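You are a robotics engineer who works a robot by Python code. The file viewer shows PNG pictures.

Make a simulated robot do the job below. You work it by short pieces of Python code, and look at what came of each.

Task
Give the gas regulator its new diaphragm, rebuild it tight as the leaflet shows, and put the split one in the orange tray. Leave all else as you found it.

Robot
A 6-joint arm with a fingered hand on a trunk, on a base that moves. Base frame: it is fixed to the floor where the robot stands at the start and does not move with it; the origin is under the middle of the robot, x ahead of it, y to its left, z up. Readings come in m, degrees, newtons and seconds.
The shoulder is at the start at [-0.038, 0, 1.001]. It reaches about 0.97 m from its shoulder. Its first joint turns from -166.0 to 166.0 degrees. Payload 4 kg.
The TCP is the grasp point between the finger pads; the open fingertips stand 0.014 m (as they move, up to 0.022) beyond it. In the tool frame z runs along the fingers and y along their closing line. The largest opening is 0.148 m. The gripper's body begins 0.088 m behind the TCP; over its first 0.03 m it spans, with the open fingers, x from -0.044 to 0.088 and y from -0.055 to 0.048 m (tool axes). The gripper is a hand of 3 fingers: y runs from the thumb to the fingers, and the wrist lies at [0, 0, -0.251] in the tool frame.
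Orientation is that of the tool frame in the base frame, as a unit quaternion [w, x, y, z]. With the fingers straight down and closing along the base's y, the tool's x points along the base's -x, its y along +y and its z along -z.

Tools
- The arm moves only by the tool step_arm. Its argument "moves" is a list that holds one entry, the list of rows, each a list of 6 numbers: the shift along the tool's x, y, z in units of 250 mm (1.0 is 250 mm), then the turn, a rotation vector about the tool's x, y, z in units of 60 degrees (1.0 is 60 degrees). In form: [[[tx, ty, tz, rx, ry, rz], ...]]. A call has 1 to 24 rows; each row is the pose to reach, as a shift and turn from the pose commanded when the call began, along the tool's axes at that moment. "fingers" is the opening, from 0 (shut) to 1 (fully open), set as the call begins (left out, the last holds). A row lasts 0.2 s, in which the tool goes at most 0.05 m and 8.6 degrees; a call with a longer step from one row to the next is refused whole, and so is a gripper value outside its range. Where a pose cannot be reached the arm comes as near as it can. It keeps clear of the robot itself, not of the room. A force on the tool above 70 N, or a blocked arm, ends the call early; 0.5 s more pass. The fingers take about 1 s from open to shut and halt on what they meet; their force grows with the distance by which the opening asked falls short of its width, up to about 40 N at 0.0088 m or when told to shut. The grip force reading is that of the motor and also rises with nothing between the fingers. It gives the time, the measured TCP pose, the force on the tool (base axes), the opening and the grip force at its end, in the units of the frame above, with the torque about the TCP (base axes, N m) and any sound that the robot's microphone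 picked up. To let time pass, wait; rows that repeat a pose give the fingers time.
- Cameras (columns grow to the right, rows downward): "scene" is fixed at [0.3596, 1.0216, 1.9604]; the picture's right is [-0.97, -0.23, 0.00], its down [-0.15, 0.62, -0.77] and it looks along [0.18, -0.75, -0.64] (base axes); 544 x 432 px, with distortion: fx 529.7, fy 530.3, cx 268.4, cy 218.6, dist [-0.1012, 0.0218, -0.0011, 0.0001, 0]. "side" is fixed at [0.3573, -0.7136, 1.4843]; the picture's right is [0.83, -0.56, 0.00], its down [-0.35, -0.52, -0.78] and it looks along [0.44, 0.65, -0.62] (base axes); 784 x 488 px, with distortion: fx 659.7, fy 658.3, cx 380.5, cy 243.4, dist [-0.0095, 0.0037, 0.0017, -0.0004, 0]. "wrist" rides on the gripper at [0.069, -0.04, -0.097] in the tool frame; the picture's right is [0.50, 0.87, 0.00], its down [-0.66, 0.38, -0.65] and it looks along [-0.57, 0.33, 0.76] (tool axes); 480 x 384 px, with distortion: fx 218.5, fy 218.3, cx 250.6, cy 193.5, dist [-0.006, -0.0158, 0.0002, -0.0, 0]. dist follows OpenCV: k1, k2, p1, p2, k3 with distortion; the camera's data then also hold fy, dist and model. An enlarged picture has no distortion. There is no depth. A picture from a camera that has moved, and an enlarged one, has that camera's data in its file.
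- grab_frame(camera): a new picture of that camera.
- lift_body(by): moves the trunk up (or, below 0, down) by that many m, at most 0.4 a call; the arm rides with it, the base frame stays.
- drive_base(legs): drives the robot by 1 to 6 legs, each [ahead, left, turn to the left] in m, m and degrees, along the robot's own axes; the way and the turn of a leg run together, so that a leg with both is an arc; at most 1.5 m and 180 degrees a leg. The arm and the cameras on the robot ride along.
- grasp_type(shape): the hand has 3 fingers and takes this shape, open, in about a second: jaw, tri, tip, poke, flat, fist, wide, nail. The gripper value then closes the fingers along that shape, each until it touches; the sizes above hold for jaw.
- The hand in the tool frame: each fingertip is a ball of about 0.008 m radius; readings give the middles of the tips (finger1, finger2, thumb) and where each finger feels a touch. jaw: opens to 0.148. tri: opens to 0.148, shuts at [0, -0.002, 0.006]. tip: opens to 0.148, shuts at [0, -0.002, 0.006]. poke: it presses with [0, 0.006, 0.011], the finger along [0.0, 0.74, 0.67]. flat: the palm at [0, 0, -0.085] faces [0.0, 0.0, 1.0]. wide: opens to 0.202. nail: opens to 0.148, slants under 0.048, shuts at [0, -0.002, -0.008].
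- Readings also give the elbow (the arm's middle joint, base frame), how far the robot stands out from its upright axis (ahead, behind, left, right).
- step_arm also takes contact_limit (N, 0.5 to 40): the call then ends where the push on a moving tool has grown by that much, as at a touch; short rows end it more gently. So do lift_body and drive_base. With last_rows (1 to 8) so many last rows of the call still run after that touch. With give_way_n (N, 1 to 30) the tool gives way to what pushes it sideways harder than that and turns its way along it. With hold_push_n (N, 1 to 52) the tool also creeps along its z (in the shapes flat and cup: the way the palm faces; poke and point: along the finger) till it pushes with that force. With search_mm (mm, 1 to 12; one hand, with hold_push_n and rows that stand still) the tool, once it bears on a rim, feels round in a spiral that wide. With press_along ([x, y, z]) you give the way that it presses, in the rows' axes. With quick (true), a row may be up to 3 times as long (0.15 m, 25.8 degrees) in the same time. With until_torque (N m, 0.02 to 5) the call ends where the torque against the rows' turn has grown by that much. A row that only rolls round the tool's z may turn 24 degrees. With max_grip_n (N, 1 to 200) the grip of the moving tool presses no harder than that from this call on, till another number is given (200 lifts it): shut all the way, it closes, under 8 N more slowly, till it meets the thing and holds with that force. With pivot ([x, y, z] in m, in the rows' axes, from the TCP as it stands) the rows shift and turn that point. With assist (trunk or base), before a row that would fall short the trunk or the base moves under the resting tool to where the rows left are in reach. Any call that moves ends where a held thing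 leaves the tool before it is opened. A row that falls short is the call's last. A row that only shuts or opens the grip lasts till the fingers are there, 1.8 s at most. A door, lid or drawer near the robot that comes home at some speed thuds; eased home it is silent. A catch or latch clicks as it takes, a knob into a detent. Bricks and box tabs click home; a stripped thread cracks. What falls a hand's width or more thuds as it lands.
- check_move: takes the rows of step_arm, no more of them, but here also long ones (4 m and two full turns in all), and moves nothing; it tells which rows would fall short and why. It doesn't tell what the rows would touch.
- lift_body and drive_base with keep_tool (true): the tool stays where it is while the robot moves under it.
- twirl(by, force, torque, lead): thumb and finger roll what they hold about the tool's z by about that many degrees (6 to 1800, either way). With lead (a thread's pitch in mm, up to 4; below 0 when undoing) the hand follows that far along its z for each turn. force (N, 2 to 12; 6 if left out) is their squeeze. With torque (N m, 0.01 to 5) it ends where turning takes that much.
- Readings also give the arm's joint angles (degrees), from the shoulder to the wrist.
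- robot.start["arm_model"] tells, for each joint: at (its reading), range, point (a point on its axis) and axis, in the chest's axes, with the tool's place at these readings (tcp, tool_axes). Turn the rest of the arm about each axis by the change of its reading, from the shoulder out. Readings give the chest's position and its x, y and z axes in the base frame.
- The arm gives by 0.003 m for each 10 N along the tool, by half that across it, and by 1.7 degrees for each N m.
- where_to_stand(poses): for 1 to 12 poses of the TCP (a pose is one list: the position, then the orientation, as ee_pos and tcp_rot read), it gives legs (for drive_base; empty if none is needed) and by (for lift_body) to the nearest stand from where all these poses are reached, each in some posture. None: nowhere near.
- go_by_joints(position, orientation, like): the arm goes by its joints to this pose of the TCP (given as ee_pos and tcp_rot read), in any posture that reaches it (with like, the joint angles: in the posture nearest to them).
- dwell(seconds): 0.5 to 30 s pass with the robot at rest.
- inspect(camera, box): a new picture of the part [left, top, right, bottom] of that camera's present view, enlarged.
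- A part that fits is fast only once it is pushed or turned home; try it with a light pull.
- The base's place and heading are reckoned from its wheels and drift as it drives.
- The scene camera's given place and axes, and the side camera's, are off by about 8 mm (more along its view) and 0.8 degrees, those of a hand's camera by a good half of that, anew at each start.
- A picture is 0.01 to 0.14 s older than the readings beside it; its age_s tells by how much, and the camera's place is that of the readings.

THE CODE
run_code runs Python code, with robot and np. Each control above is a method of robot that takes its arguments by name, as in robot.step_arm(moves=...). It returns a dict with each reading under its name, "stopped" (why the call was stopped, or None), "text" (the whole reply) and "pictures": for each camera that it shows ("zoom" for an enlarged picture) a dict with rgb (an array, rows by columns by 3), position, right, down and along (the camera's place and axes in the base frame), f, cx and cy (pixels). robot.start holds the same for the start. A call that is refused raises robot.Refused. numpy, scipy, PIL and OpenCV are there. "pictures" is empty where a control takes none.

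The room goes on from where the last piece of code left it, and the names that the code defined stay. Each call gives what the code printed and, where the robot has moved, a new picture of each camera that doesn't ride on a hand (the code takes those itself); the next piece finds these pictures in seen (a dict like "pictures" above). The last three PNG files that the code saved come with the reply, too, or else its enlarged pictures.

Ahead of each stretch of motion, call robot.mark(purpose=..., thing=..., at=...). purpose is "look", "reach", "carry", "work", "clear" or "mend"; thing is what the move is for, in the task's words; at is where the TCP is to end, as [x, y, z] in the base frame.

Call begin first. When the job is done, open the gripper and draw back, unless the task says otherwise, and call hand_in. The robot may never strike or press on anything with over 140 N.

Request:
begin()

```text
The code runs in /workdir/runs/start0.
time: 0.0
ee_pos: [0.3437, -0.3104, 1.0576]
tcp_rot: [0.0, 0.0, 1.0, 0.0]
wrist_force: [-1.4, 0.0, -0.7]
torque: [0.05, -0.01, 0.0]
width: 0.1478
grip_force: 0.2
shape: jaw
fingertips: [[0.0715, 0.0408, 0.0057], [-0.0709, 0.0409, 0.0063], [0.0002, -0.0821, 0.0064]]
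joint angles: [44.7, 8.5, 0.0, 85.6, 8.1, 78.0, -135.9]
elbow: [0.0972, -0.0692, 1.3454]
trunk travel left (down, up): [-0.15, 0.167]
robot x, y, heading: [-0.0024, -0.0017, 0.3]
stands out: [0.426, 0.316, 0.356, 0.401]
chest position: [-0.0674, -0.0008, 1.0081]
chest axes: [[0.9806, 0.0, -0.196], [0.0, 1.0, 0.0], [0.196, 0.0, 0.9806]]
at 0 s; pictures: scene, side
```

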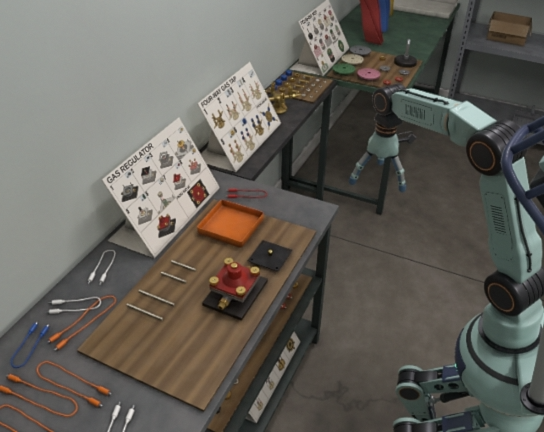

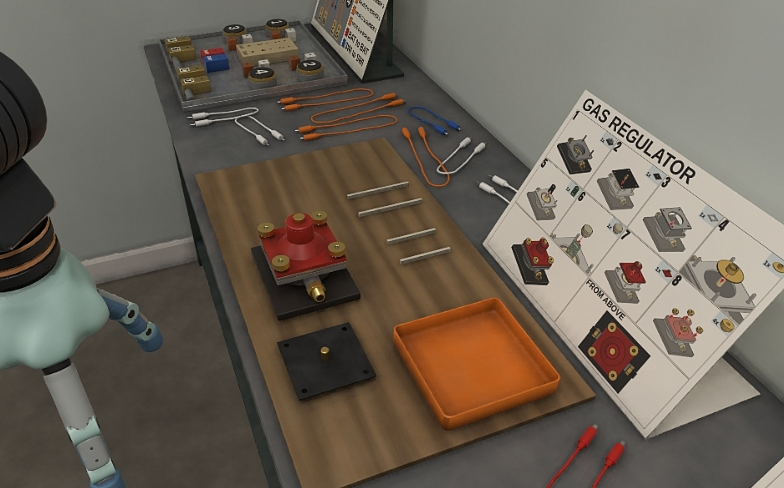

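```python
import numpy as np, cv2
from PIL import Image
print(robot.start.keys())
for k,v in robot.start.items():
    if k not in('pictures','text'): print(k,v)
for k,v in robot.start['pictures'].items():
    print(k,{a:b for a,b in v.items() if a!='rgb'})
r=robot.inspect(camera='side',box=[480,80,784,440])
print(r['text'])
z=r['pictures']['zoom']; print(z['rgb'].shape,{a:b for a,b in z.items() if a!='rgb'})
Image.fromarray(z['rgb']).save('a.png')
r=robot.inspect(camera='side',box=[230,190,400,410])
Image.fromarray(r['pictures']['zoom']['rgb']).save('b.png')
r=robot.inspect(camera='scene',box=[95,110,225,260])
Image.fromarray(r['pictures']['zoom']['rgb']).save('c.png')
```

```text
dict_keys(['stopped', 'text', 'time', 'ee_pos', 'tcp_rot', 'wrist_force', 'torque', 'width', 'grip_force', 'shape', 'fingertips', 'joint angles', 'elbow', 'trunk travel left (down, up)', 'robot x, y, heading', 'stands out', 'chest position', 'chest axes', 'pictures', 'arm_model'])
stopped None
time 0.0
ee_pos [0.3437, -0.3104, 1.0576]
tcp_rot [0.0, 0.0, 1.0, 0.0]
wrist_force [-1.4, 0.0, -0.7]
torque [0.05, -0.01, 0.0]
width 0.1478
grip_force 0.2
shape jaw
fingertips [[0.0715, 0.0408, 0.0057], [-0.0709, 0.0409, 0.0063], [0.0002, -0.0821, 0.0064]]
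joint angles [44.7, 8.5, 0.0, 85.6, 8.1, 78.0, -135.9]
elbow [0.0972, -0.0692, 1.3454]
trunk travel left (down, up) [-0.15, 0.167]
robot x, y, heading [-0.0024, -0.0017, 0.3]
stands out [0.426, 0.316, 0.356, 0.401]
chest position [-0.0674, -0.0008, 1.0081]
chest axes [[0.9806, 0.0, -0.196], [0.0, 1.0, 0.0], [0.196, 0.0, 0.9806]]
arm_model {'at': [44.74, 8.47, 0.0, 85.59, 8.13, 77.97, -135.89], 'range': [[-164.0, 164.0], [-84.0, 118.0], [0.0, 0.0], [2.0, 147.0], [-164.0, 164.0], [-115.0, 115.0], [-172.0, 172.0]], 'point': [[0.03, 0.0, -0.1675], [0.03, 0.0, 0.0], [0.0417, -0.0116, 0.1111], [0.0959, -0.0653, 0.3647], [0.1761, -0.1448, 0.3948], [0.3427, -0.3098, 0.3782], [0.3564, -0.3098, 0.3095]], 'axis': [[0.0, 0.0, -1.0], [0.7039, 0.7103, 0.0], [0.0, 0.0, 0.0], [0.7039, 0.7103, 0.0], [0.7085, -0.7021, -0.0708], [0.7039, 0.6961, 0.141], [0.1963, 0.0001, -0.9805]], 'slides': [False, False, False, False, False, False, False], 'tcp': [0.3919, -0.3098, 0.1324], 'tool_axes': [[-0.9805, -0.0001, -0.1963], [-0.0001, 1.0, 0.0001], [0.1963, 0.0001, -0.9805]]}
scene {'position': array([0.3596, 1.0216, 1.9604]), 'right': array([-0.9725, -0.2327,  0.    ]), 'down': array([-0.1489,  0.6222, -0.7686]), 'along': array([ 0.1789, -0.7475, -0.6397]), 'f': 529.7, 'cx': 268.4, 'cy': 218.6, 'fy': 530.3, 'dist': array([-1.012e-01,  2.180e-02, -1.100e-03,  1.000e-04,  0.000e+00]), 'model': 'radial', 'age_s': 0.072}
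wrist {'position': array([ 0.275 , -0.3506,  1.1569]), 'right': array([-0.4992,  0.8665,  0.    ]), 'down': array([0.6556, 0.3776, 0.6539]), 'along': array([ 0.5665,  0.3264, -0.7566]), 'f': 218.5, 'cx': 250.6, 'cy': 193.5, 'fy': 218.3, 'dist': array([-0.006 , -0.0158,  0.0002, -0.    ,  0.    ]), 'model': 'radial', 'age_s': 0.045}
side {'position': array([ 0.3573, -0.7136,  1.4843]), 'right': array([ 0.8294, -0.5587,  0.    ]), 'down': array([-0.3475, -0.5158, -0.783 ]), 'along': array([ 0.4375,  0.6494, -0.622 ]), 'f': 659.7, 'cx': 380.5, 'cy': 243.4, 'fy': 658.3, 'dist': array([-0.0095,  0.0037,  0.0017, -0.0004,  0.    ]), 'model': 'radial', 'age_s': 0.068}
1.35 times; it has an f, cx and cy of its own
(488, 784, 3) {'position': array([ 0.3573, -0.7136,  1.4843]), 'right': array([ 0.8294, -0.5587,  0.    ]), 'down': array([-0.3475, -0.5158, -0.783 ]), 'along': array([ 0.4375,  0.6494, -0.622 ]), 'f': 889.8, 'cx': 232.9, 'cy': 222.5, 'age_s': 0.068}
at 0 s; pictures: a.png, b.png, c.png
```

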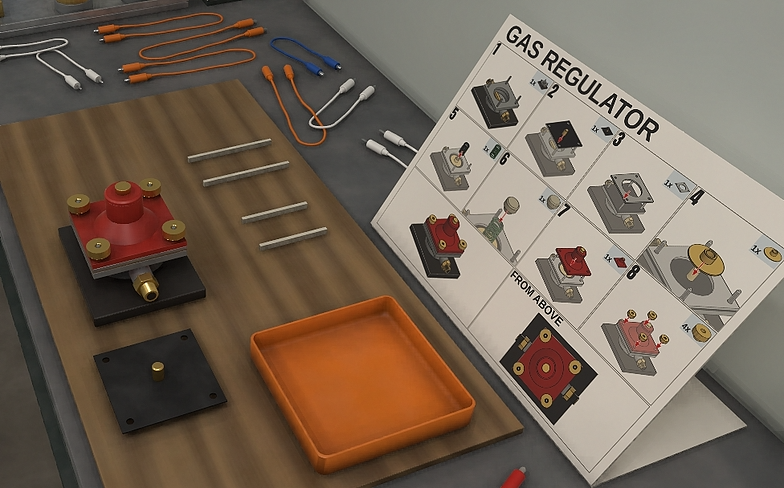

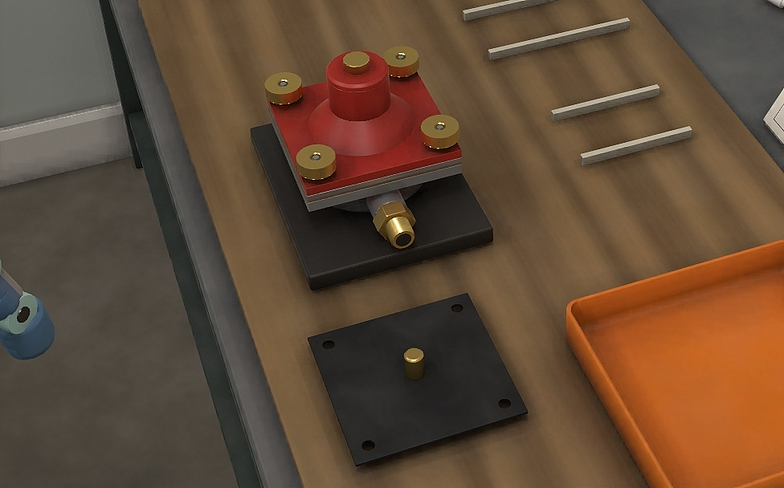

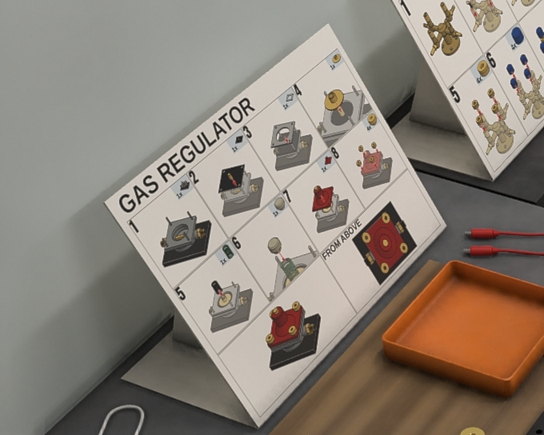

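```python
def zoom(cam,box,name=None):
    r=robot.inspect(camera=cam,box=[int(b) for b in box])
    z=r['pictures']['zoom']
    if name: Image.fromarray(z['rgb']).save(name)
    return z
zoom('side',[545,115,676,196],'a.png')
zoom('side',[635,170,784,270],'b.png')
zoom('side',[510,170,641,270],'c.png')
```

```text
at 0 s; pictures: a.png, b.png, c.png
```

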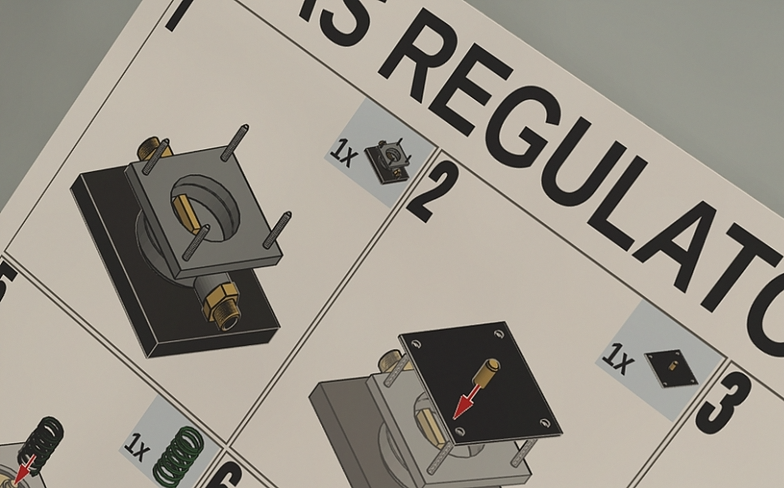

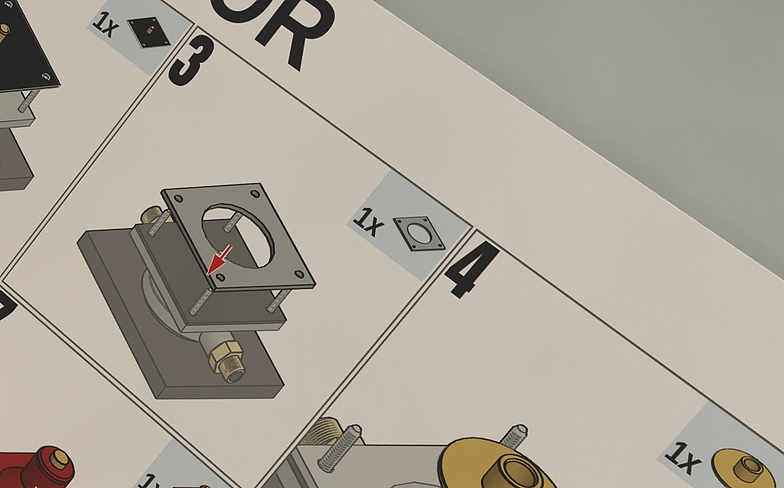

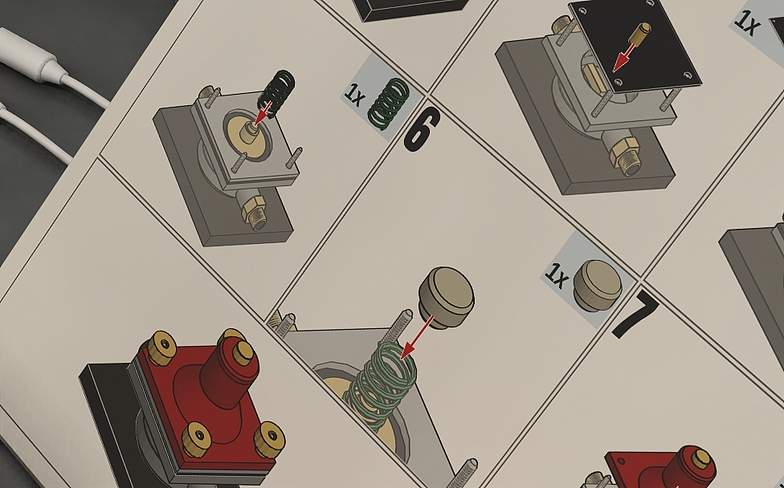

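```python
zoom('side',[660,235,784,325],'a.png')
zoom('side',[590,240,721,370],'b.png')
zoom('side',[560,305,680,400],'c.png')
```

```text
at 0 s; pictures: a.png, b.png, c.png
```

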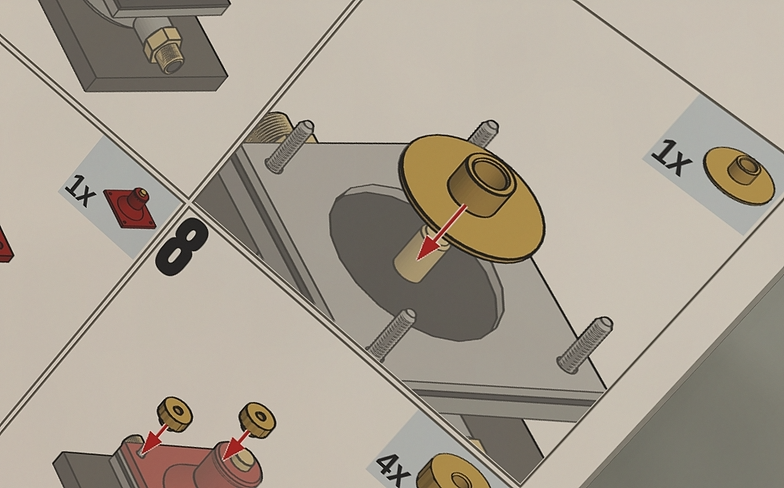

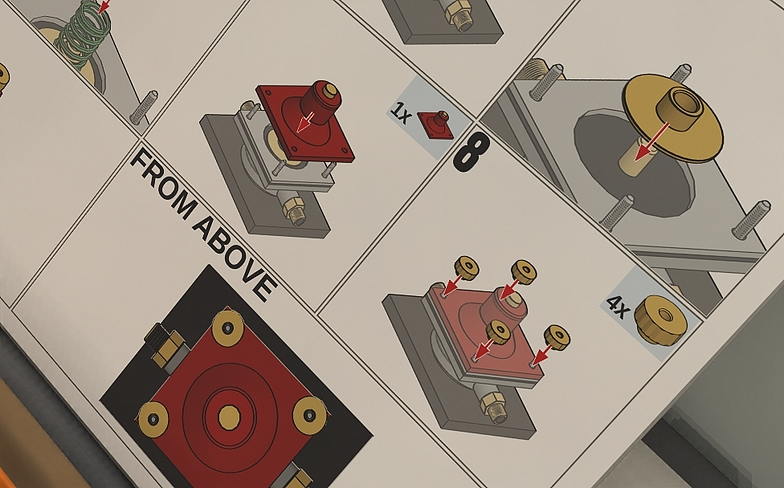

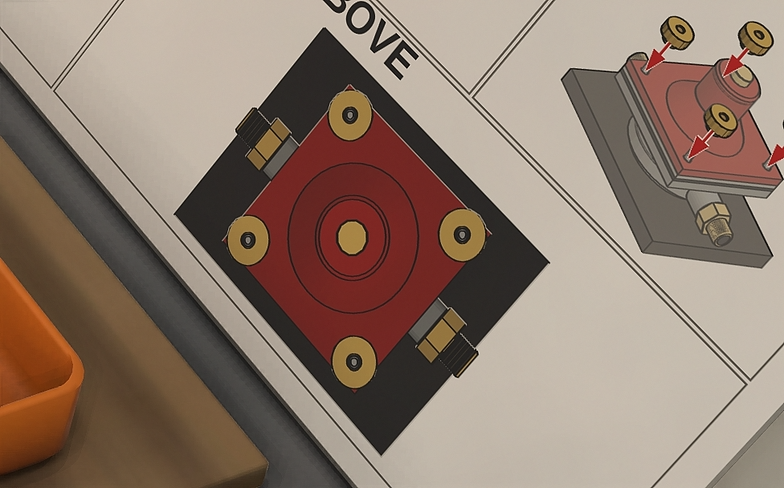

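```python
Z={}
Z['s1']=zoom('side',[240,195,371,325],'a.png')
Z['c1']=zoom('scene',[190,245,281,325],'b.png')
Z['c2']=zoom('scene',[110,190,300,340],'c.png')
for k,z in Z.items(): print(k,z['rgb'].shape,z['f'],z['cx'],z['cy'])
```

```text
s1 (488, 784, 3) 2473.2 673.1 181.9
c1 (435, 544, 3) 2855.9 450.5 -142.3
c2 (435, 544, 3) 1495.8 454.1 84.2
at 0 s; pictures: a.png, b.png, c.png
```

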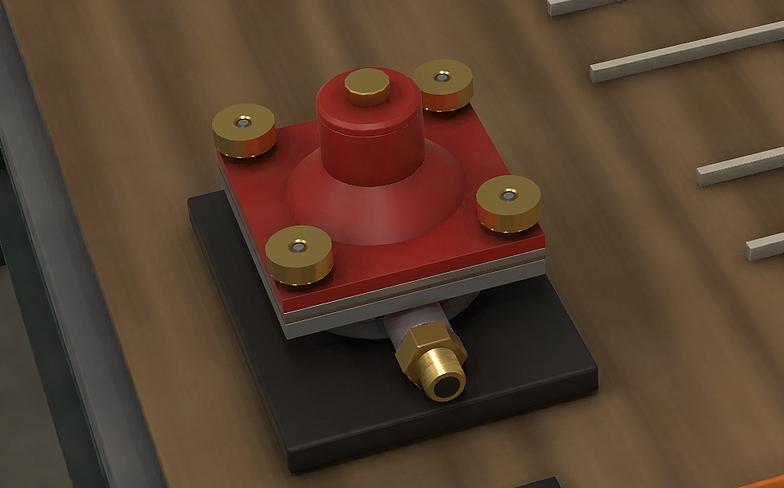

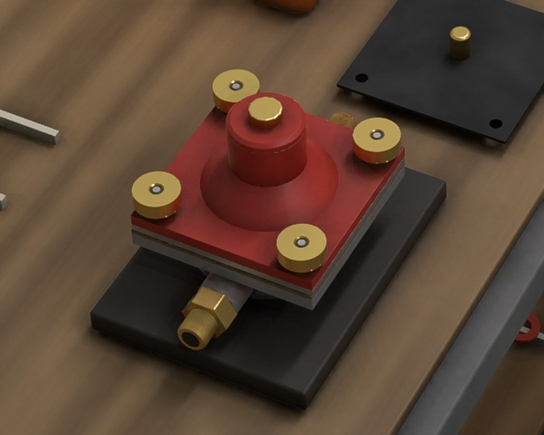

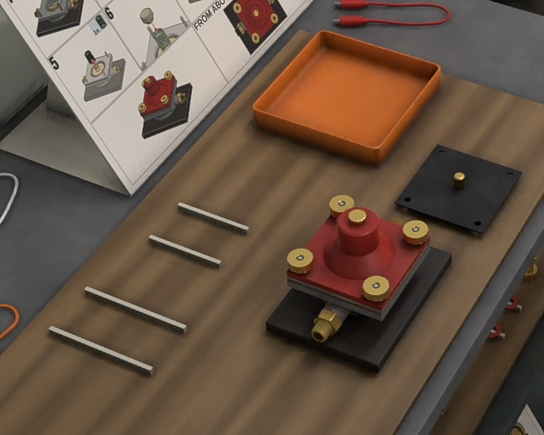

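```python
np.set_printoptions(precision=4,suppress=True,linewidth=150)
def ray(z,u,v):
    fx=z['f']; fy=z.get('fy',fx)
    if 'dist' in z:
        K=np.array([[fx,0,z['cx']],[0,fy,z['cy']],[0,0,1]])
        x,y=cv2.undistortPoints(np.array([[[u,v]]],float),K,np.array(z['dist']))[0,0]
    else: x,y=(u-z['cx'])/fx,(v-z['cy'])/fy
    d=np.array(z['along'])+x*np.array(z['right'])+y*np.array(z['down'])
    return np.array(z['position']),d/np.linalg.norm(d)
def tri(*obs):
    A=np.zeros((3,3));b=np.zeros(3);R=[]
    for z,u,v in obs:
        o,d=ray(z,u,v);M=np.eye(3)-np.outer(d,d);A+=M;b+=M@o;R.append((o,M))
    p=np.linalg.solve(A,b)
    return p,[float(round(np.linalg.norm(M@(p-o))*1000,1)) for o,M in R]
def onz(z,u,v,h):
    o,d=ray(z,u,v);return o+d*(h-o[2])/d[2]
def proj(z,p):
    q=np.array(p)-z['position'];x=q@z['right']/(q@z['along']);y=q@z['down']/(q@z['along'])
    if 'dist' in z:
        k1,k2,p1,p2,k3=z['dist'];r2=x*x+y*y;s=1+k1*r2+k2*r2*r2
        x,y=x*s+2*p1*x*y+p2*(r2+2*x*x),y*s+p1*(r2+2*y*y)+2*p2*x*y
    return np.array([z['cx']+z['f']*x,z['cy']+z.get('fy',z['f'])*y])
pts={'A':((243,123),(302,243)),'B':((443,77),(157,189)),'C':((509,196),(236,86)),'D':((299,247),(377,135)),'top':((367,81),(265,108)),
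'covD':((282,299),(405,150)),'covA':((219,157),(313,281)),'baseD':((289,452),(446,182)),'baseA':((188,200),(305,394)),}
P={}
for k,(a,b) in pts.items():
    p,e=tri((Z['s1'],*a),(Z['c1'],*b));P[k]=p;print(k,p,e)
Z['s2']=zoom('side',[265,310,396,405],'a.png')
Z['c3']=zoom('scene',[225,225,316,285],'b.png')
Z['s3']=zoom('side',[335,170,466,275],'c.png')
```

```text
A [0.6668 0.0635 0.8667] [0.8, 0.8]
B [0.7513 0.0448 0.8671] [0.7, 0.7]
C [ 0.7333 -0.0393  0.8666] [0.7, 0.7]
D [ 0.6491 -0.021   0.8666] [0.6, 0.6]
top [0.7002 0.0113 0.9062] [0.8, 0.8]
covD [ 0.636  -0.0284  0.8513] [0.2, 0.2]
covA [0.6584 0.0715 0.848 ] [1.8, 1.8]
baseD [ 0.6196 -0.0569  0.8011] [0.8, 0.8]
baseA [0.6546 0.1077 0.8019] [1.2, 1.2]
at 0 s; pictures: a.png, b.png, c.png
```

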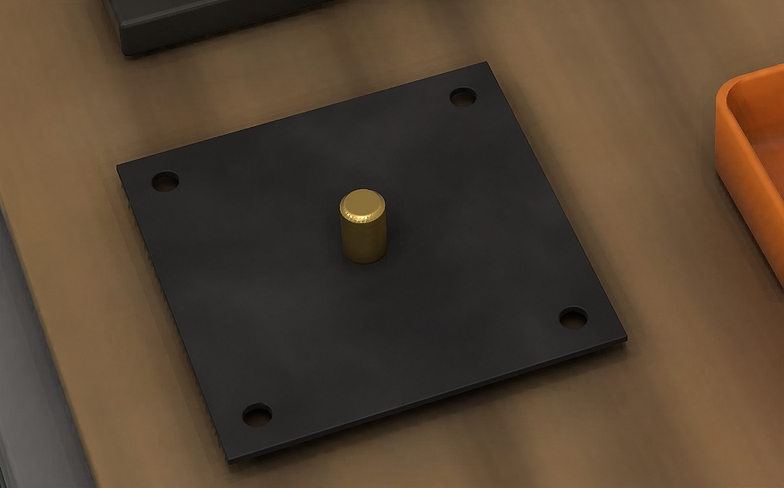

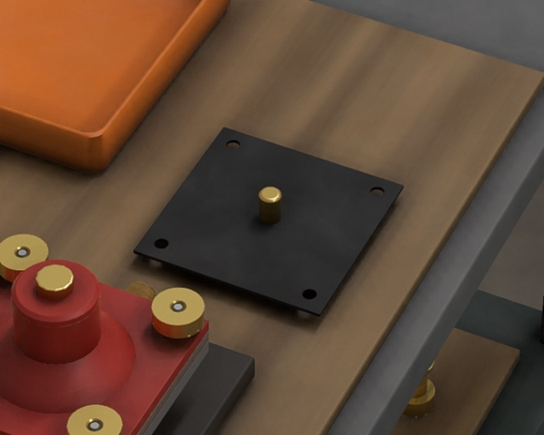

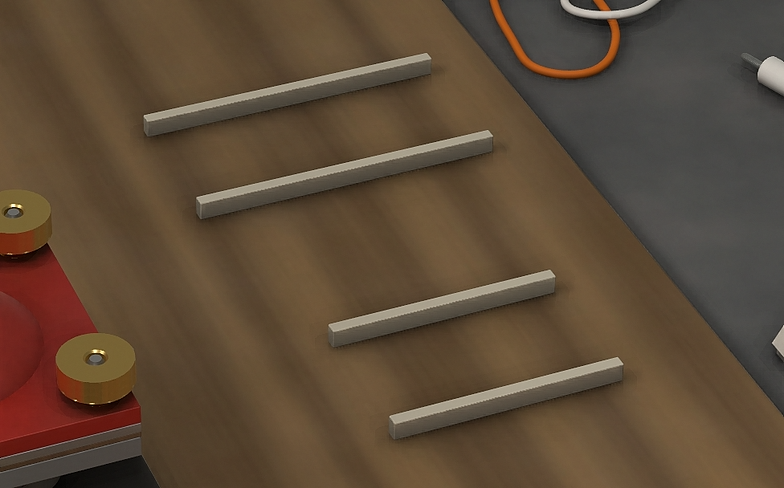

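```python
Z['c4']=zoom('scene',[118,250,209,325],'a.png')
Z['s4']=zoom('side',[385,285,600,440],'b.png')
pts={'dA':((165,181),(310,294)),'dB':((462,97),(161,243)),'dC':((573,318),(233,144)),'dD':((257,414),(377,191)),'dpin':((362,203),(270,193)),
'cA':((117,165),(320,314)),'cB':((486,62),(134,252)),'cC':((626,338),(223,127)),'cD':((227,459),(403,185))}
for k,(a,b) in pts.items():
    p,e=tri((Z['s2'],*a),(Z['c3'],*b));P[k]=p;print(k,p,e)
Z['c5']=zoom('scene',[240,235,300,275],'c.png')
```

```text
dA [ 0.6035 -0.1126  0.7967] [0.6, 0.6]
dB [ 0.6879 -0.1308  0.7968] [1.1, 1.1]
dC [ 0.6699 -0.2153  0.7965] [0.7, 0.7]
dD [ 0.5858 -0.1969  0.7967] [0.6, 0.6]
dpin [ 0.637  -0.1639  0.8141] [0.7, 0.7]
cA [ 0.5954 -0.0998  0.7966] [0.6, 0.6]
cB [ 0.7007 -0.1222  0.7958] [0.6, 0.6]
cC [ 0.6784 -0.228   0.7958] [1.0, 1.0]
cD [ 0.5729 -0.205   0.7964] [0.8, 0.8]
at 0 s; pictures: a.png, b.png, c.png
```

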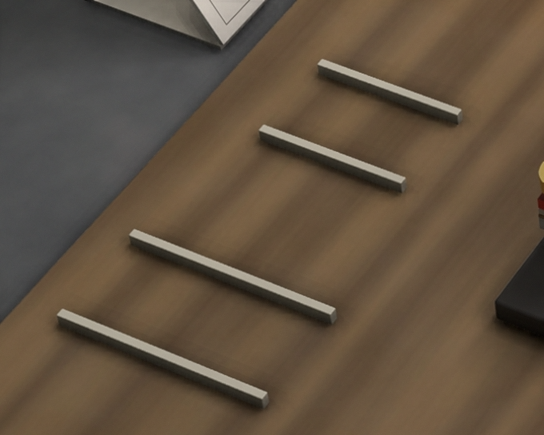

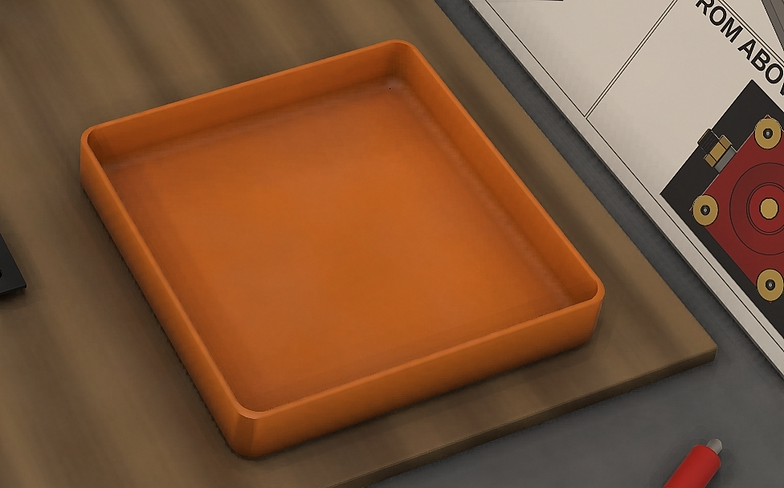

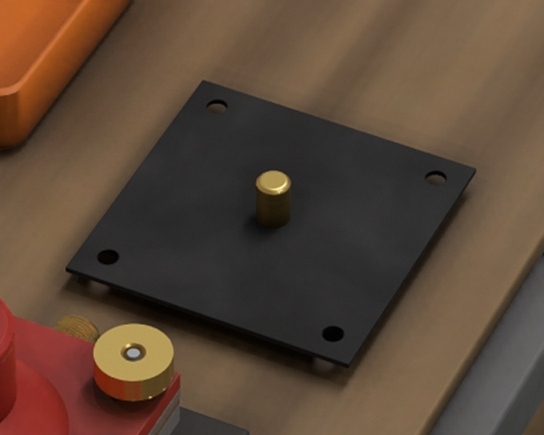

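```python
rp={'r1n':((146,118),(265,395)),'r1f':((429,55),(60,313)),'r2n':((198,200),(333,311)),'r2f':((490,133),(133,233)),
'r3n':((331,327),(403,180)),'r3f':((552,272),(263,129)),'r4n':((391,419),(459,111)),'r4f':((620,360),(322,63))}
for k,(a,b) in rp.items():
    p,e=tri((Z['s3'],*a),(Z['c4'],*b));P[k]=p;print(k,p,e)
tp={'tA':((84,131),(378,150)),'tB':((405,41),(254,107)),'tC':((603,293),(323,32)),'tD':((247,416),(441,66))}
for k,(a,b) in tp.items():
    p,e=tri((Z['s4'],*a),(Z['c2'],*b));P[k]=p;print(k,p,e)
S0=robot.start['pictures']
for k,(a,b) in {'bd1':((196,174),(204,409)),'bd2':((387,138),(79,351))}.items():
    print(k,tri((S0['side'],*a),(S0['scene'],*b)))
print(tri((Z['s4'],716,349),(Z['c2'],301,31)))
w=robot.grab_frame(camera='wrist')['pictures']['wrist']
Image.fromarray(w['rgb']).resize((960,768),Image.LANCZOS).save('a.png')
zoom('side',[255,225,320,285],'b.png');zoom('side',[295,200,360,265],'c.png')
```

```text
r1n [0.873  0.1593 0.7953] [1.4, 1.4]
r1f [0.9939 0.1339 0.795 ] [1.3, 1.3]
r2n [0.8604 0.1008 0.7952] [1.4, 1.4]
r2f [0.9809 0.0748 0.7947] [1.2, 1.2]
r3n [0.8579 0.007  0.795 ] [1.2, 1.2]
r3f [ 0.9449 -0.0114  0.7947] [0.7, 0.7]
r4n [ 0.8461 -0.0479  0.7952] [1.4, 1.4]
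r4f [ 0.933  -0.0666  0.7945] [0.6, 0.6]
tA [ 0.7378 -0.183   0.8155] [1.1, 1.1]
tB [ 0.8976 -0.2194  0.8164] [0.6, 0.6]
tC [ 0.8633 -0.3781  0.815 ] [0.4, 0.4]
tD [ 0.703  -0.3449  0.8165] [0.0, 0.0]
bd1 (array([0.6702, 0.3958, 0.7891]), [0.8, 0.8])
bd2 (array([1.0612, 0.3102, 0.7833]), [2.9, 2.9])
(array([ 0.9044, -0.4106,  0.7844]), [0.1, 0.1])
at 0 s; pictures: a.png, b.png, c.png
```

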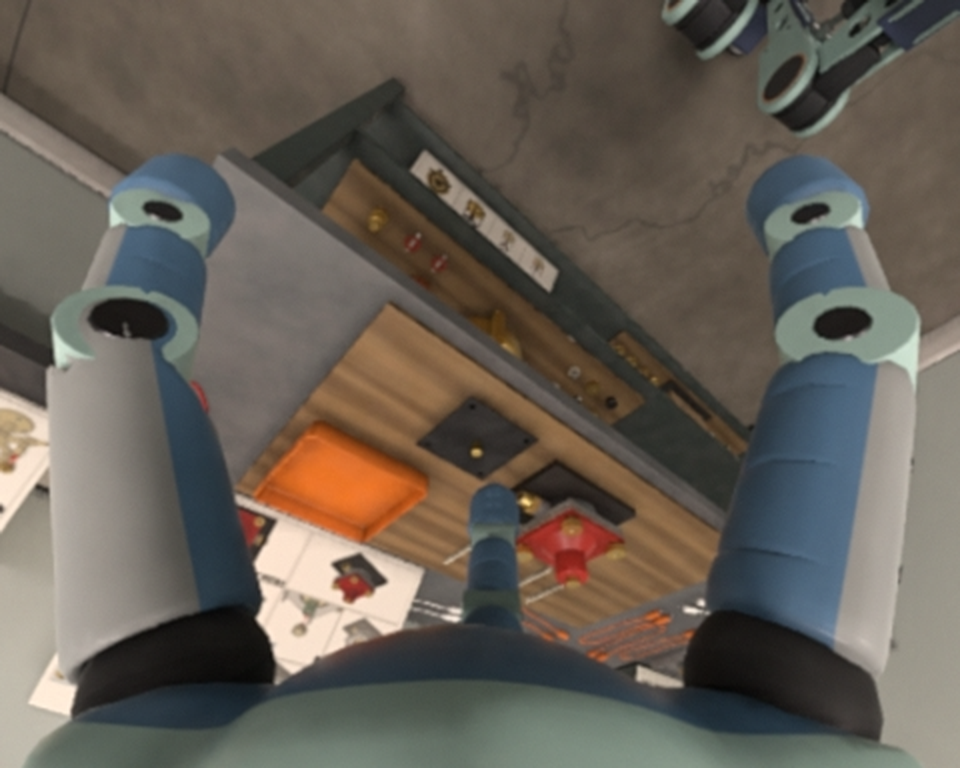

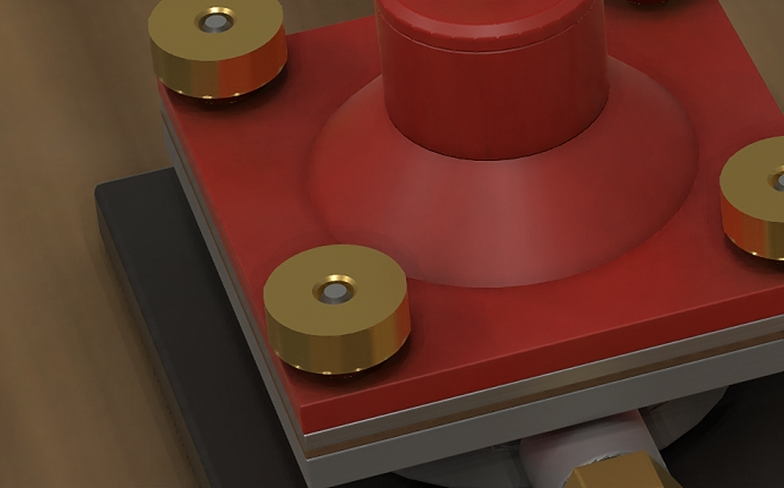

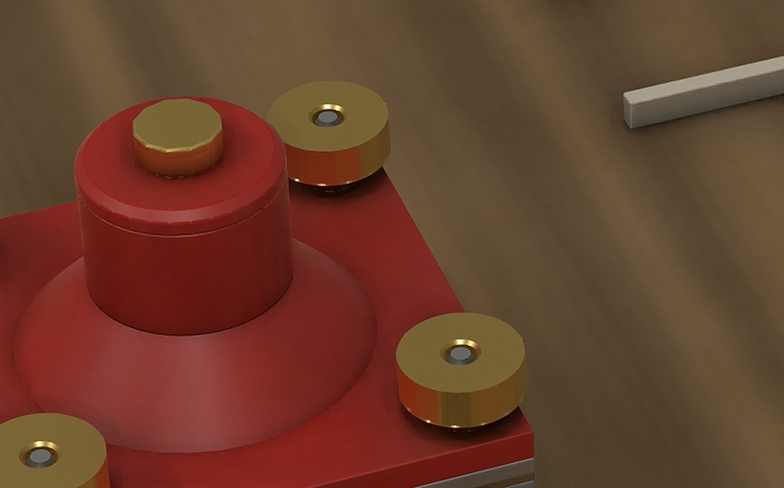

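```python
from scipy.spatial.transform import Rotation as Rot
def Rdown(yaw):  # yaw about base z of the standard down orientation
    return Rot.from_euler('z',yaw,degrees=True)*Rot.from_quat([0,1,0,0])
def q_of(R):
    x,y,z,w=R.as_quat();return [float(w),float(x),float(y),float(z)]
def R_of(q): return Rot.from_quat([q[1],q[2],q[3],q[0]])
for uv in [(337,205),(205,432),(325,228)]: print('edge',onz(S0['scene'],*uv,0.779))
for uv in [(398,370),(397,395),(410,420),(440,372)]: print('base',onz(S0['scene'],*uv,0.1),onz(S0['scene'],*uv,0.2))
for uv in [(484,246),(645,436)]: print('leaf',onz(S0['side'],*uv,0.779))
print('leaf top',tri((S0['side'],586,90),(S0['scene'],103,179)))
poses=[[0.649,-0.021,0.86],[0.751,0.045,0.86],[0.927,0.117,0.84],[0.895,-0.03,0.80],[0.895,-0.03,0.90],[0.8,-0.281,0.81],[0.637,-0.164,0.81],[0.70,0.01,0.98],[0.72,0.2,0.79]]
for sel in [poses,[p for i,p in enumerate(poses) if i!=2]]:
    r=robot.where_to_stand(poses=[p+q_of(Rdown(-12)) for p in sel]);print(r['text'])
zoom('scene',[340,80,450,200],'a.png');zoom('scene',[300,280,544,432],'b.png');zoom('side',[0,200,200,488],'c.png')
```

```text
edge [ 0.4674 -0.4908  0.779 ]
edge [0.6521 0.4479 0.779 ]
edge [ 0.4902 -0.3551  0.779 ]
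base [ 0.1314 -0.3261  0.1   ] [ 0.1437 -0.2537  0.2   ]
base [ 0.1283 -0.2064  0.1   ] [ 0.1407 -0.1404  0.2   ]
base [ 0.0723 -0.1067  0.1   ] [ 0.0877 -0.0461  0.2   ]
base [-0.0405 -0.3537  0.1   ] [-0.019  -0.2798  0.2   ]
leaf [ 0.9963 -0.0821  0.779 ]
leaf [ 0.9116 -0.4864  0.779 ]
leaf top (array([ 1.1417, -0.1138,  1.043 ]), [1.2, 1.2])
legs: [[0.3, 0.0, 0.0]]
by: 0.1
legs: [[0.3, 0.0, 0.0]]
by: 0.1
at 0 s; pictures: scene, side, a.png, b.png, c.png
```

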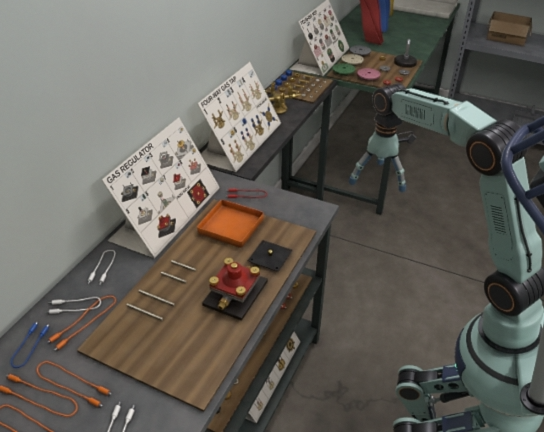

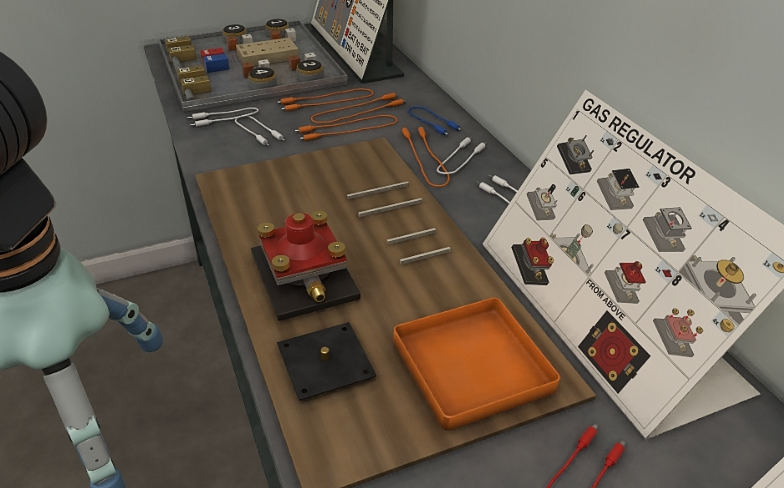

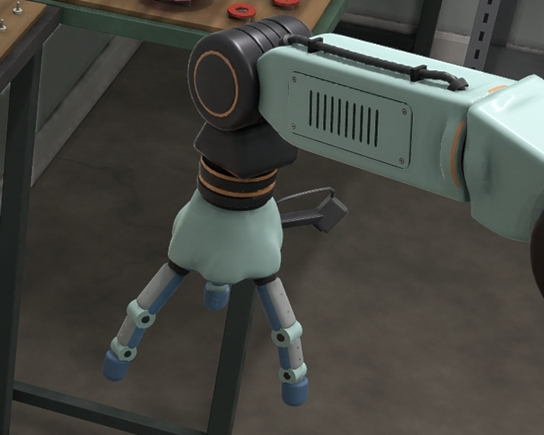

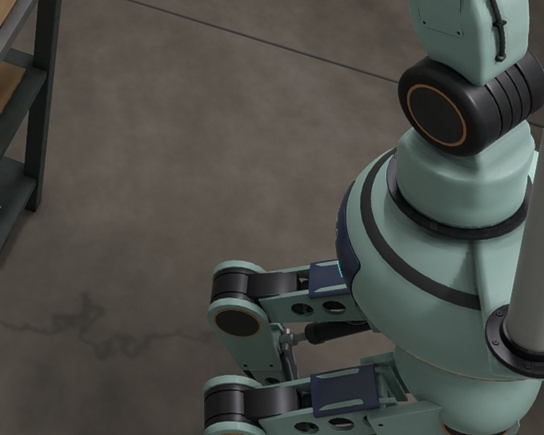

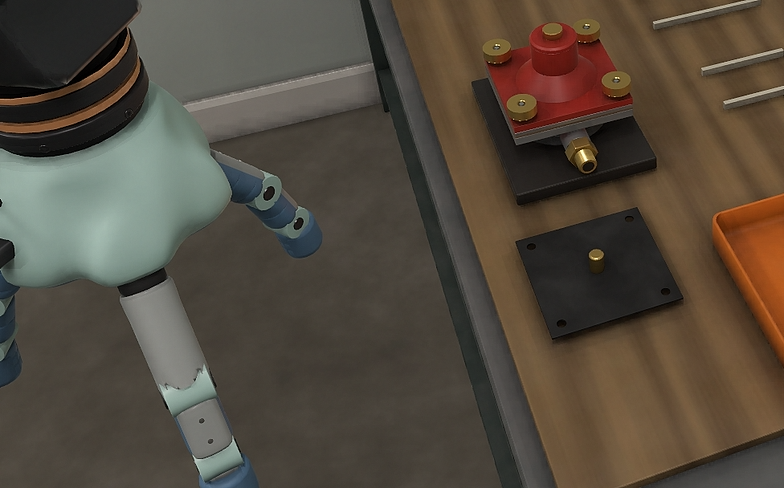

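```python
print('knee R',tri((S0['scene'],404,374),(w,398,50)))
print('knee L',tri((S0['scene'],403,416),(w,352,18)))
def draw_grid(z,scale=2):
    im=cv2.resize(z['rgb'],None,fx=scale,fy=scale,interpolation=cv2.INTER_CUBIC).copy()
    for x in np.arange(-0.1,0.61,0.1):
        for y in np.arange(-0.5,0.51,0.1):
            if (np.array([x,y,0])-z['position'])@z['along']<0.1: continue
            u=proj(z,[x,y,0.0])*scale
            if abs(u).max()<3000:
                cv2.circle(im,tuple(int(a) for a in u),2,(255,255,0),-1);cv2.putText(im,'%d,%d'%(round(x*10),round(y*10)),(int(u[0])+2,int(u[1])),0,0.35,(255,255,0),1)
    return im
Image.fromarray(draw_grid(w)).save('a.png');Image.fromarray(draw_grid(S0['scene'])).save('b.png')
for d in (0.2,0.24,0.28):
  for sel,nm in [(poses,'all'),([p for i,p in enumerate(poses) if i!=2],'nofar')]:
    r=robot.where_to_stand(poses=[[p[0]-d,p[1],p[2]]+q_of(Rdown(-12)) for p in sel]);print(d,nm,r['text'].replace('\n',' '))
```

```text
knee R (array([ 0.1636, -0.0015,  0.5333]), [1.5, 1.5])
knee L (array([ 0.1213, -0.0422,  0.2233]), [4.4, 4.4])
0.2 all legs: [[0.225, 0.0, 0.0]] by: 0.0
0.2 nofar legs: [[0.15, 0.0, 0.0]] by: 0.1
0.24 all legs: [[0.15, 0.075, 0.0]] by: 0.0
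0.24 nofar legs: [[0.15, 0.0, 0.0]] by: 0.0
0.28 all legs: [[0.15, 0.0, 0.0]] by: 0.0
0.28 nofar legs: [[0.075, 0.0, 0.0]] by: 0.1
at 0 s; pictures: scene, side, a.png, b.png
```

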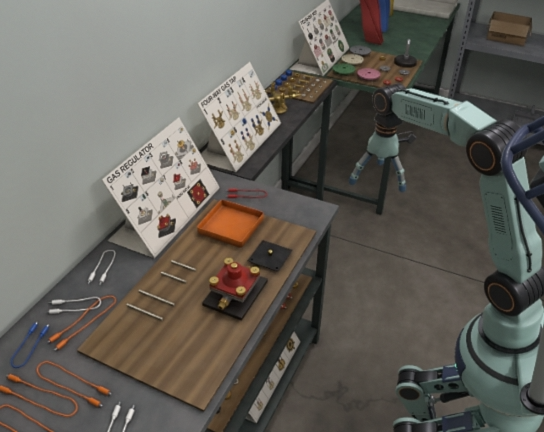

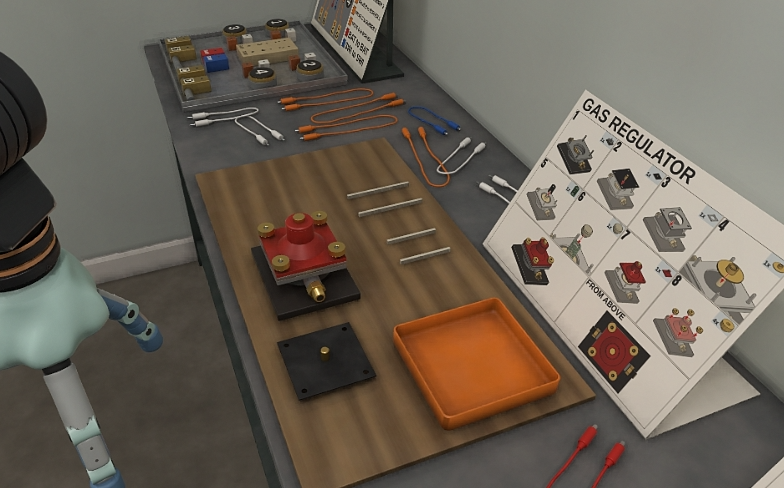

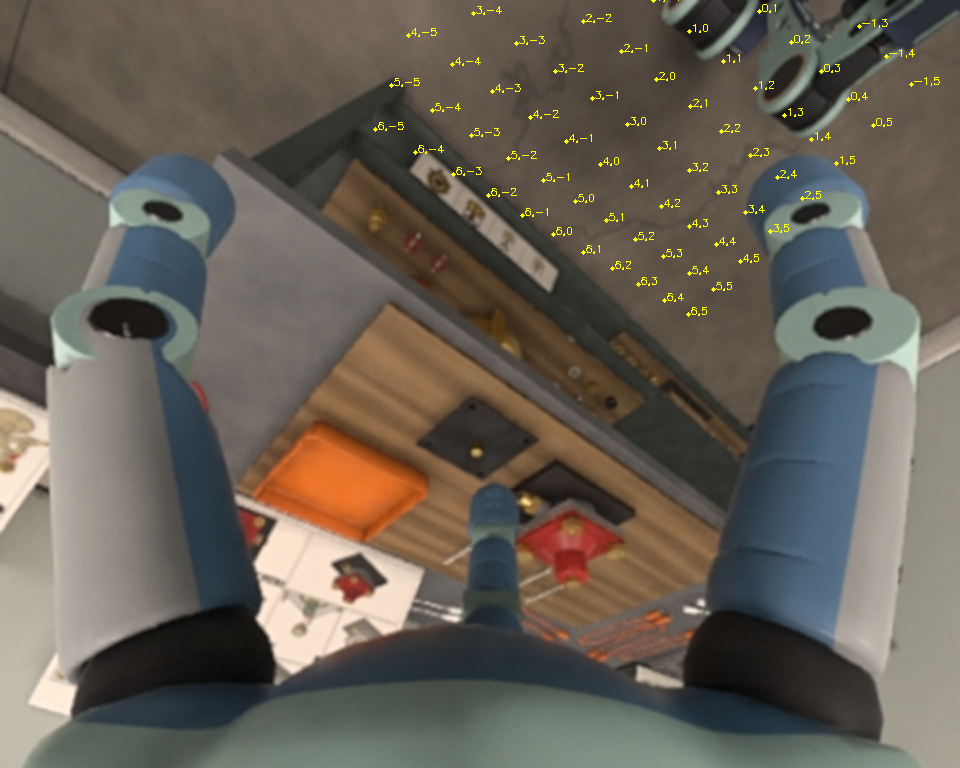

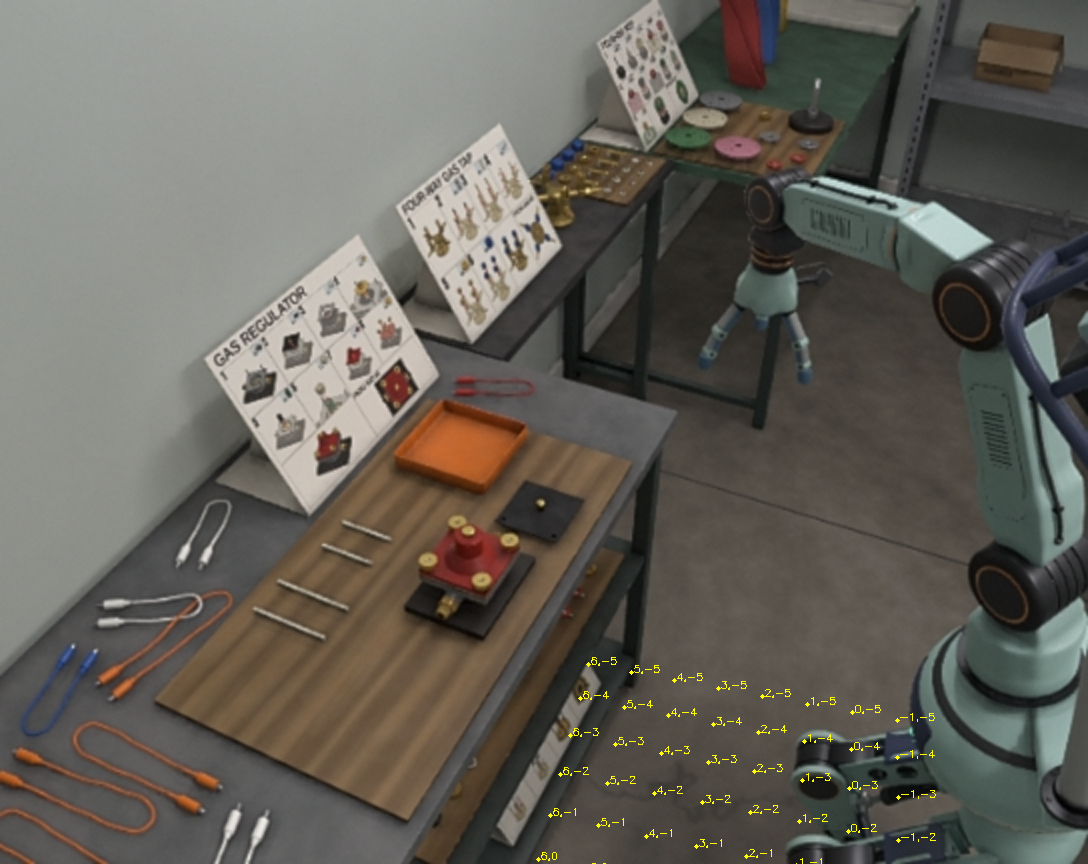

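```python
print('knee R',tri((S0['scene'],404,374),(w,352,18)))
print('knee L',tri((S0['scene'],403,416),(w,398,50)))
AM=robot.start['arm_model']
from scipy.optimize import least_squares
def fk(q,st):
    p=np.array(AM['tcp']);R=np.array(AM['tool_axes']).T
    for i in reversed(range(7)):
        a=np.array(AM['axis'][i])
        if np.linalg.norm(a)<0.5: continue
        Q=Rot.from_rotvec(a/np.linalg.norm(a)*np.radians(q[i]-AM['at'][i])).as_matrix();o=np.array(AM['point'][i])
        p=o+Q@(p-o);R=Q@R
    C=np.array(st['chest axes']).T
    return np.array(st['chest position'])+C@p,C@R
def ik(p,R,st,q0=None):
    q0=np.array(q0 if q0 is not None else st['joint angles'],float)
    idx=[0,1,3,4,5,6]
    def f(x):
        q=q0.copy();q[idx]=x;pp,RR=fk(q,st)
        return np.r_[(pp-p)*10,Rot.from_matrix(RR@R.as_matrix().T).as_rotvec()]
    s=least_squares(f,q0[idx]);q=q0.copy();q[idx]=s.x
    return q.round(1),round(float(np.linalg.norm(s.fun[:3]))*100,1)
print(fk(robot.start['joint angles'],robot.start))
for p in poses:
    print(p,ik(np.array(p)-[0.3,0,0],Rdown(-12),robot.start))
def rows_for(cur_p,cur_R,plist):
    rows=[]
    for p,R in plist:
        rows.append([float(a) for a in np.r_[cur_R.inv().apply(np.array(p)-cur_p)/0.25,np.degrees((cur_R.inv()*R).as_rotvec())/60]])
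    return rows
cp=np.array(robot.start['ee_pos']);cR=R_of(robot.start['tcp_rot'])
for p in poses:
    print(p,robot.check_move(moves=[rows_for(cp,cR,[(np.array(p)-[0.3,0,0],Rdown(-12))])])['text'])
```

```text
knee R (array([ 0.1499, -0.0992,  0.396 ]), [3.5, 3.5])
knee L (array([0.1408, 0.0695, 0.4067]), [1.7, 1.7])
(array([ 0.3428, -0.3104,  1.0608]), array([[-1.    , -0.001 , -0.0009],
       [-0.001 ,  1.    ,  0.0007],
       [ 0.0009,  0.0008, -1.    ]]))
[0.649, -0.021, 0.86] (array([  3.2,   4.4,   0. , 124.7,   1. ,  39.7, -81.9]), 0.0)
[0.751, 0.045, 0.86] (array([ -5.7,  16.8,   0. , 104.2,  -1.5,  47.8, -71.4]), 0.0)
[0.927, 0.117, 0.84] (array([-10.5,  46.6,   0. ,  51.8,  -2.2,  70.5, -67. ]), 0.0)
[0.895, -0.03, 0.8] (array([  2.7,  41.1,   0. ,  69.4,   0.6,  58.2, -81. ]), 0.0)
[0.895, -0.03, 0.9] (array([  2.8,  34.8,   0. ,  64.1,   0.6,  69.8, -81. ]), 0.0)
[0.8, -0.281, 0.81] (array([  28.5,   37.5,    0. ,   77.5,    6.5,   55.3, -109.8]), 0.0)
[0.637, -0.164, 0.81] (array([  24.6,   13.7,    0. ,  122.6,    8.5,   33.6, -109.3]), 0.0)
[0.7, 0.01, 0.98] (array([ -1.6,   0.8,   0. , 106.1,  -0.4,  61.8, -76.3]), 0.0)
[0.72, 0.2, 0.79] (array([-24.5,  25.6,   0. , 104.5,  -7.3,  39.8, -48.4]), 0.0)
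[0.649, -0.021, 0.86] every row is in reach
fingertips at the last pose, as now bent (base frame): [[0.287, 0.034, 0.856], [0.426, 0.005, 0.856], [0.331, -0.101, 0.856]]
[0.751, 0.045, 0.86] every row is in reach
fingertips at the last pose, as now bent (base frame): [[0.389, 0.1, 0.856], [0.528, 0.071, 0.856], [0.433, -0.035, 0.856]]
[0.927, 0.117, 0.84] every row is in reach
fingertips at the last pose, as now bent (base frame): [[0.565, 0.173, 0.836], [0.704, 0.143, 0.836], [0.609, 0.037, 0.836]]
[0.895, -0.03, 0.8] every row is in reach
fingertips at the last pose, as now bent (base frame): [[0.534, 0.026, 0.796], [0.672, -0.004, 0.796], [0.577, -0.11, 0.796]]
[0.895, -0.03, 0.9] every row is in reach
fingertips at the last pose, as now bent (base frame): [[0.533, 0.026, 0.896], [0.672, -0.004, 0.896], [0.577, -0.11, 0.896]]
[0.8, -0.281, 0.81] every row is in reach
fingertips at the last pose, as now bent (base frame): [[0.439, -0.225, 0.806], [0.577, -0.255, 0.806], [0.482, -0.361, 0.806]]
[0.637, -0.164, 0.81] every row is in reach
fingertips at the last pose, as now bent (base frame): [[0.276, -0.109, 0.806], [0.414, -0.138, 0.806], [0.319, -0.244, 0.806]]
[0.7, 0.01, 0.98] every row is in reach
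fingertips at the last pose, as now bent (base frame): [[0.338, 0.065, 0.976], [0.477, 0.036, 0.976], [0.382, -0.07, 0.976]]
[0.72, 0.2, 0.79] every row is in reach
fingertips at the last pose, as now bent (base frame): [[0.358, 0.255, 0.786], [0.497, 0.226, 0.786], [0.402, 0.12, 0.786]]
at 0 s; pictures: scene, side
```

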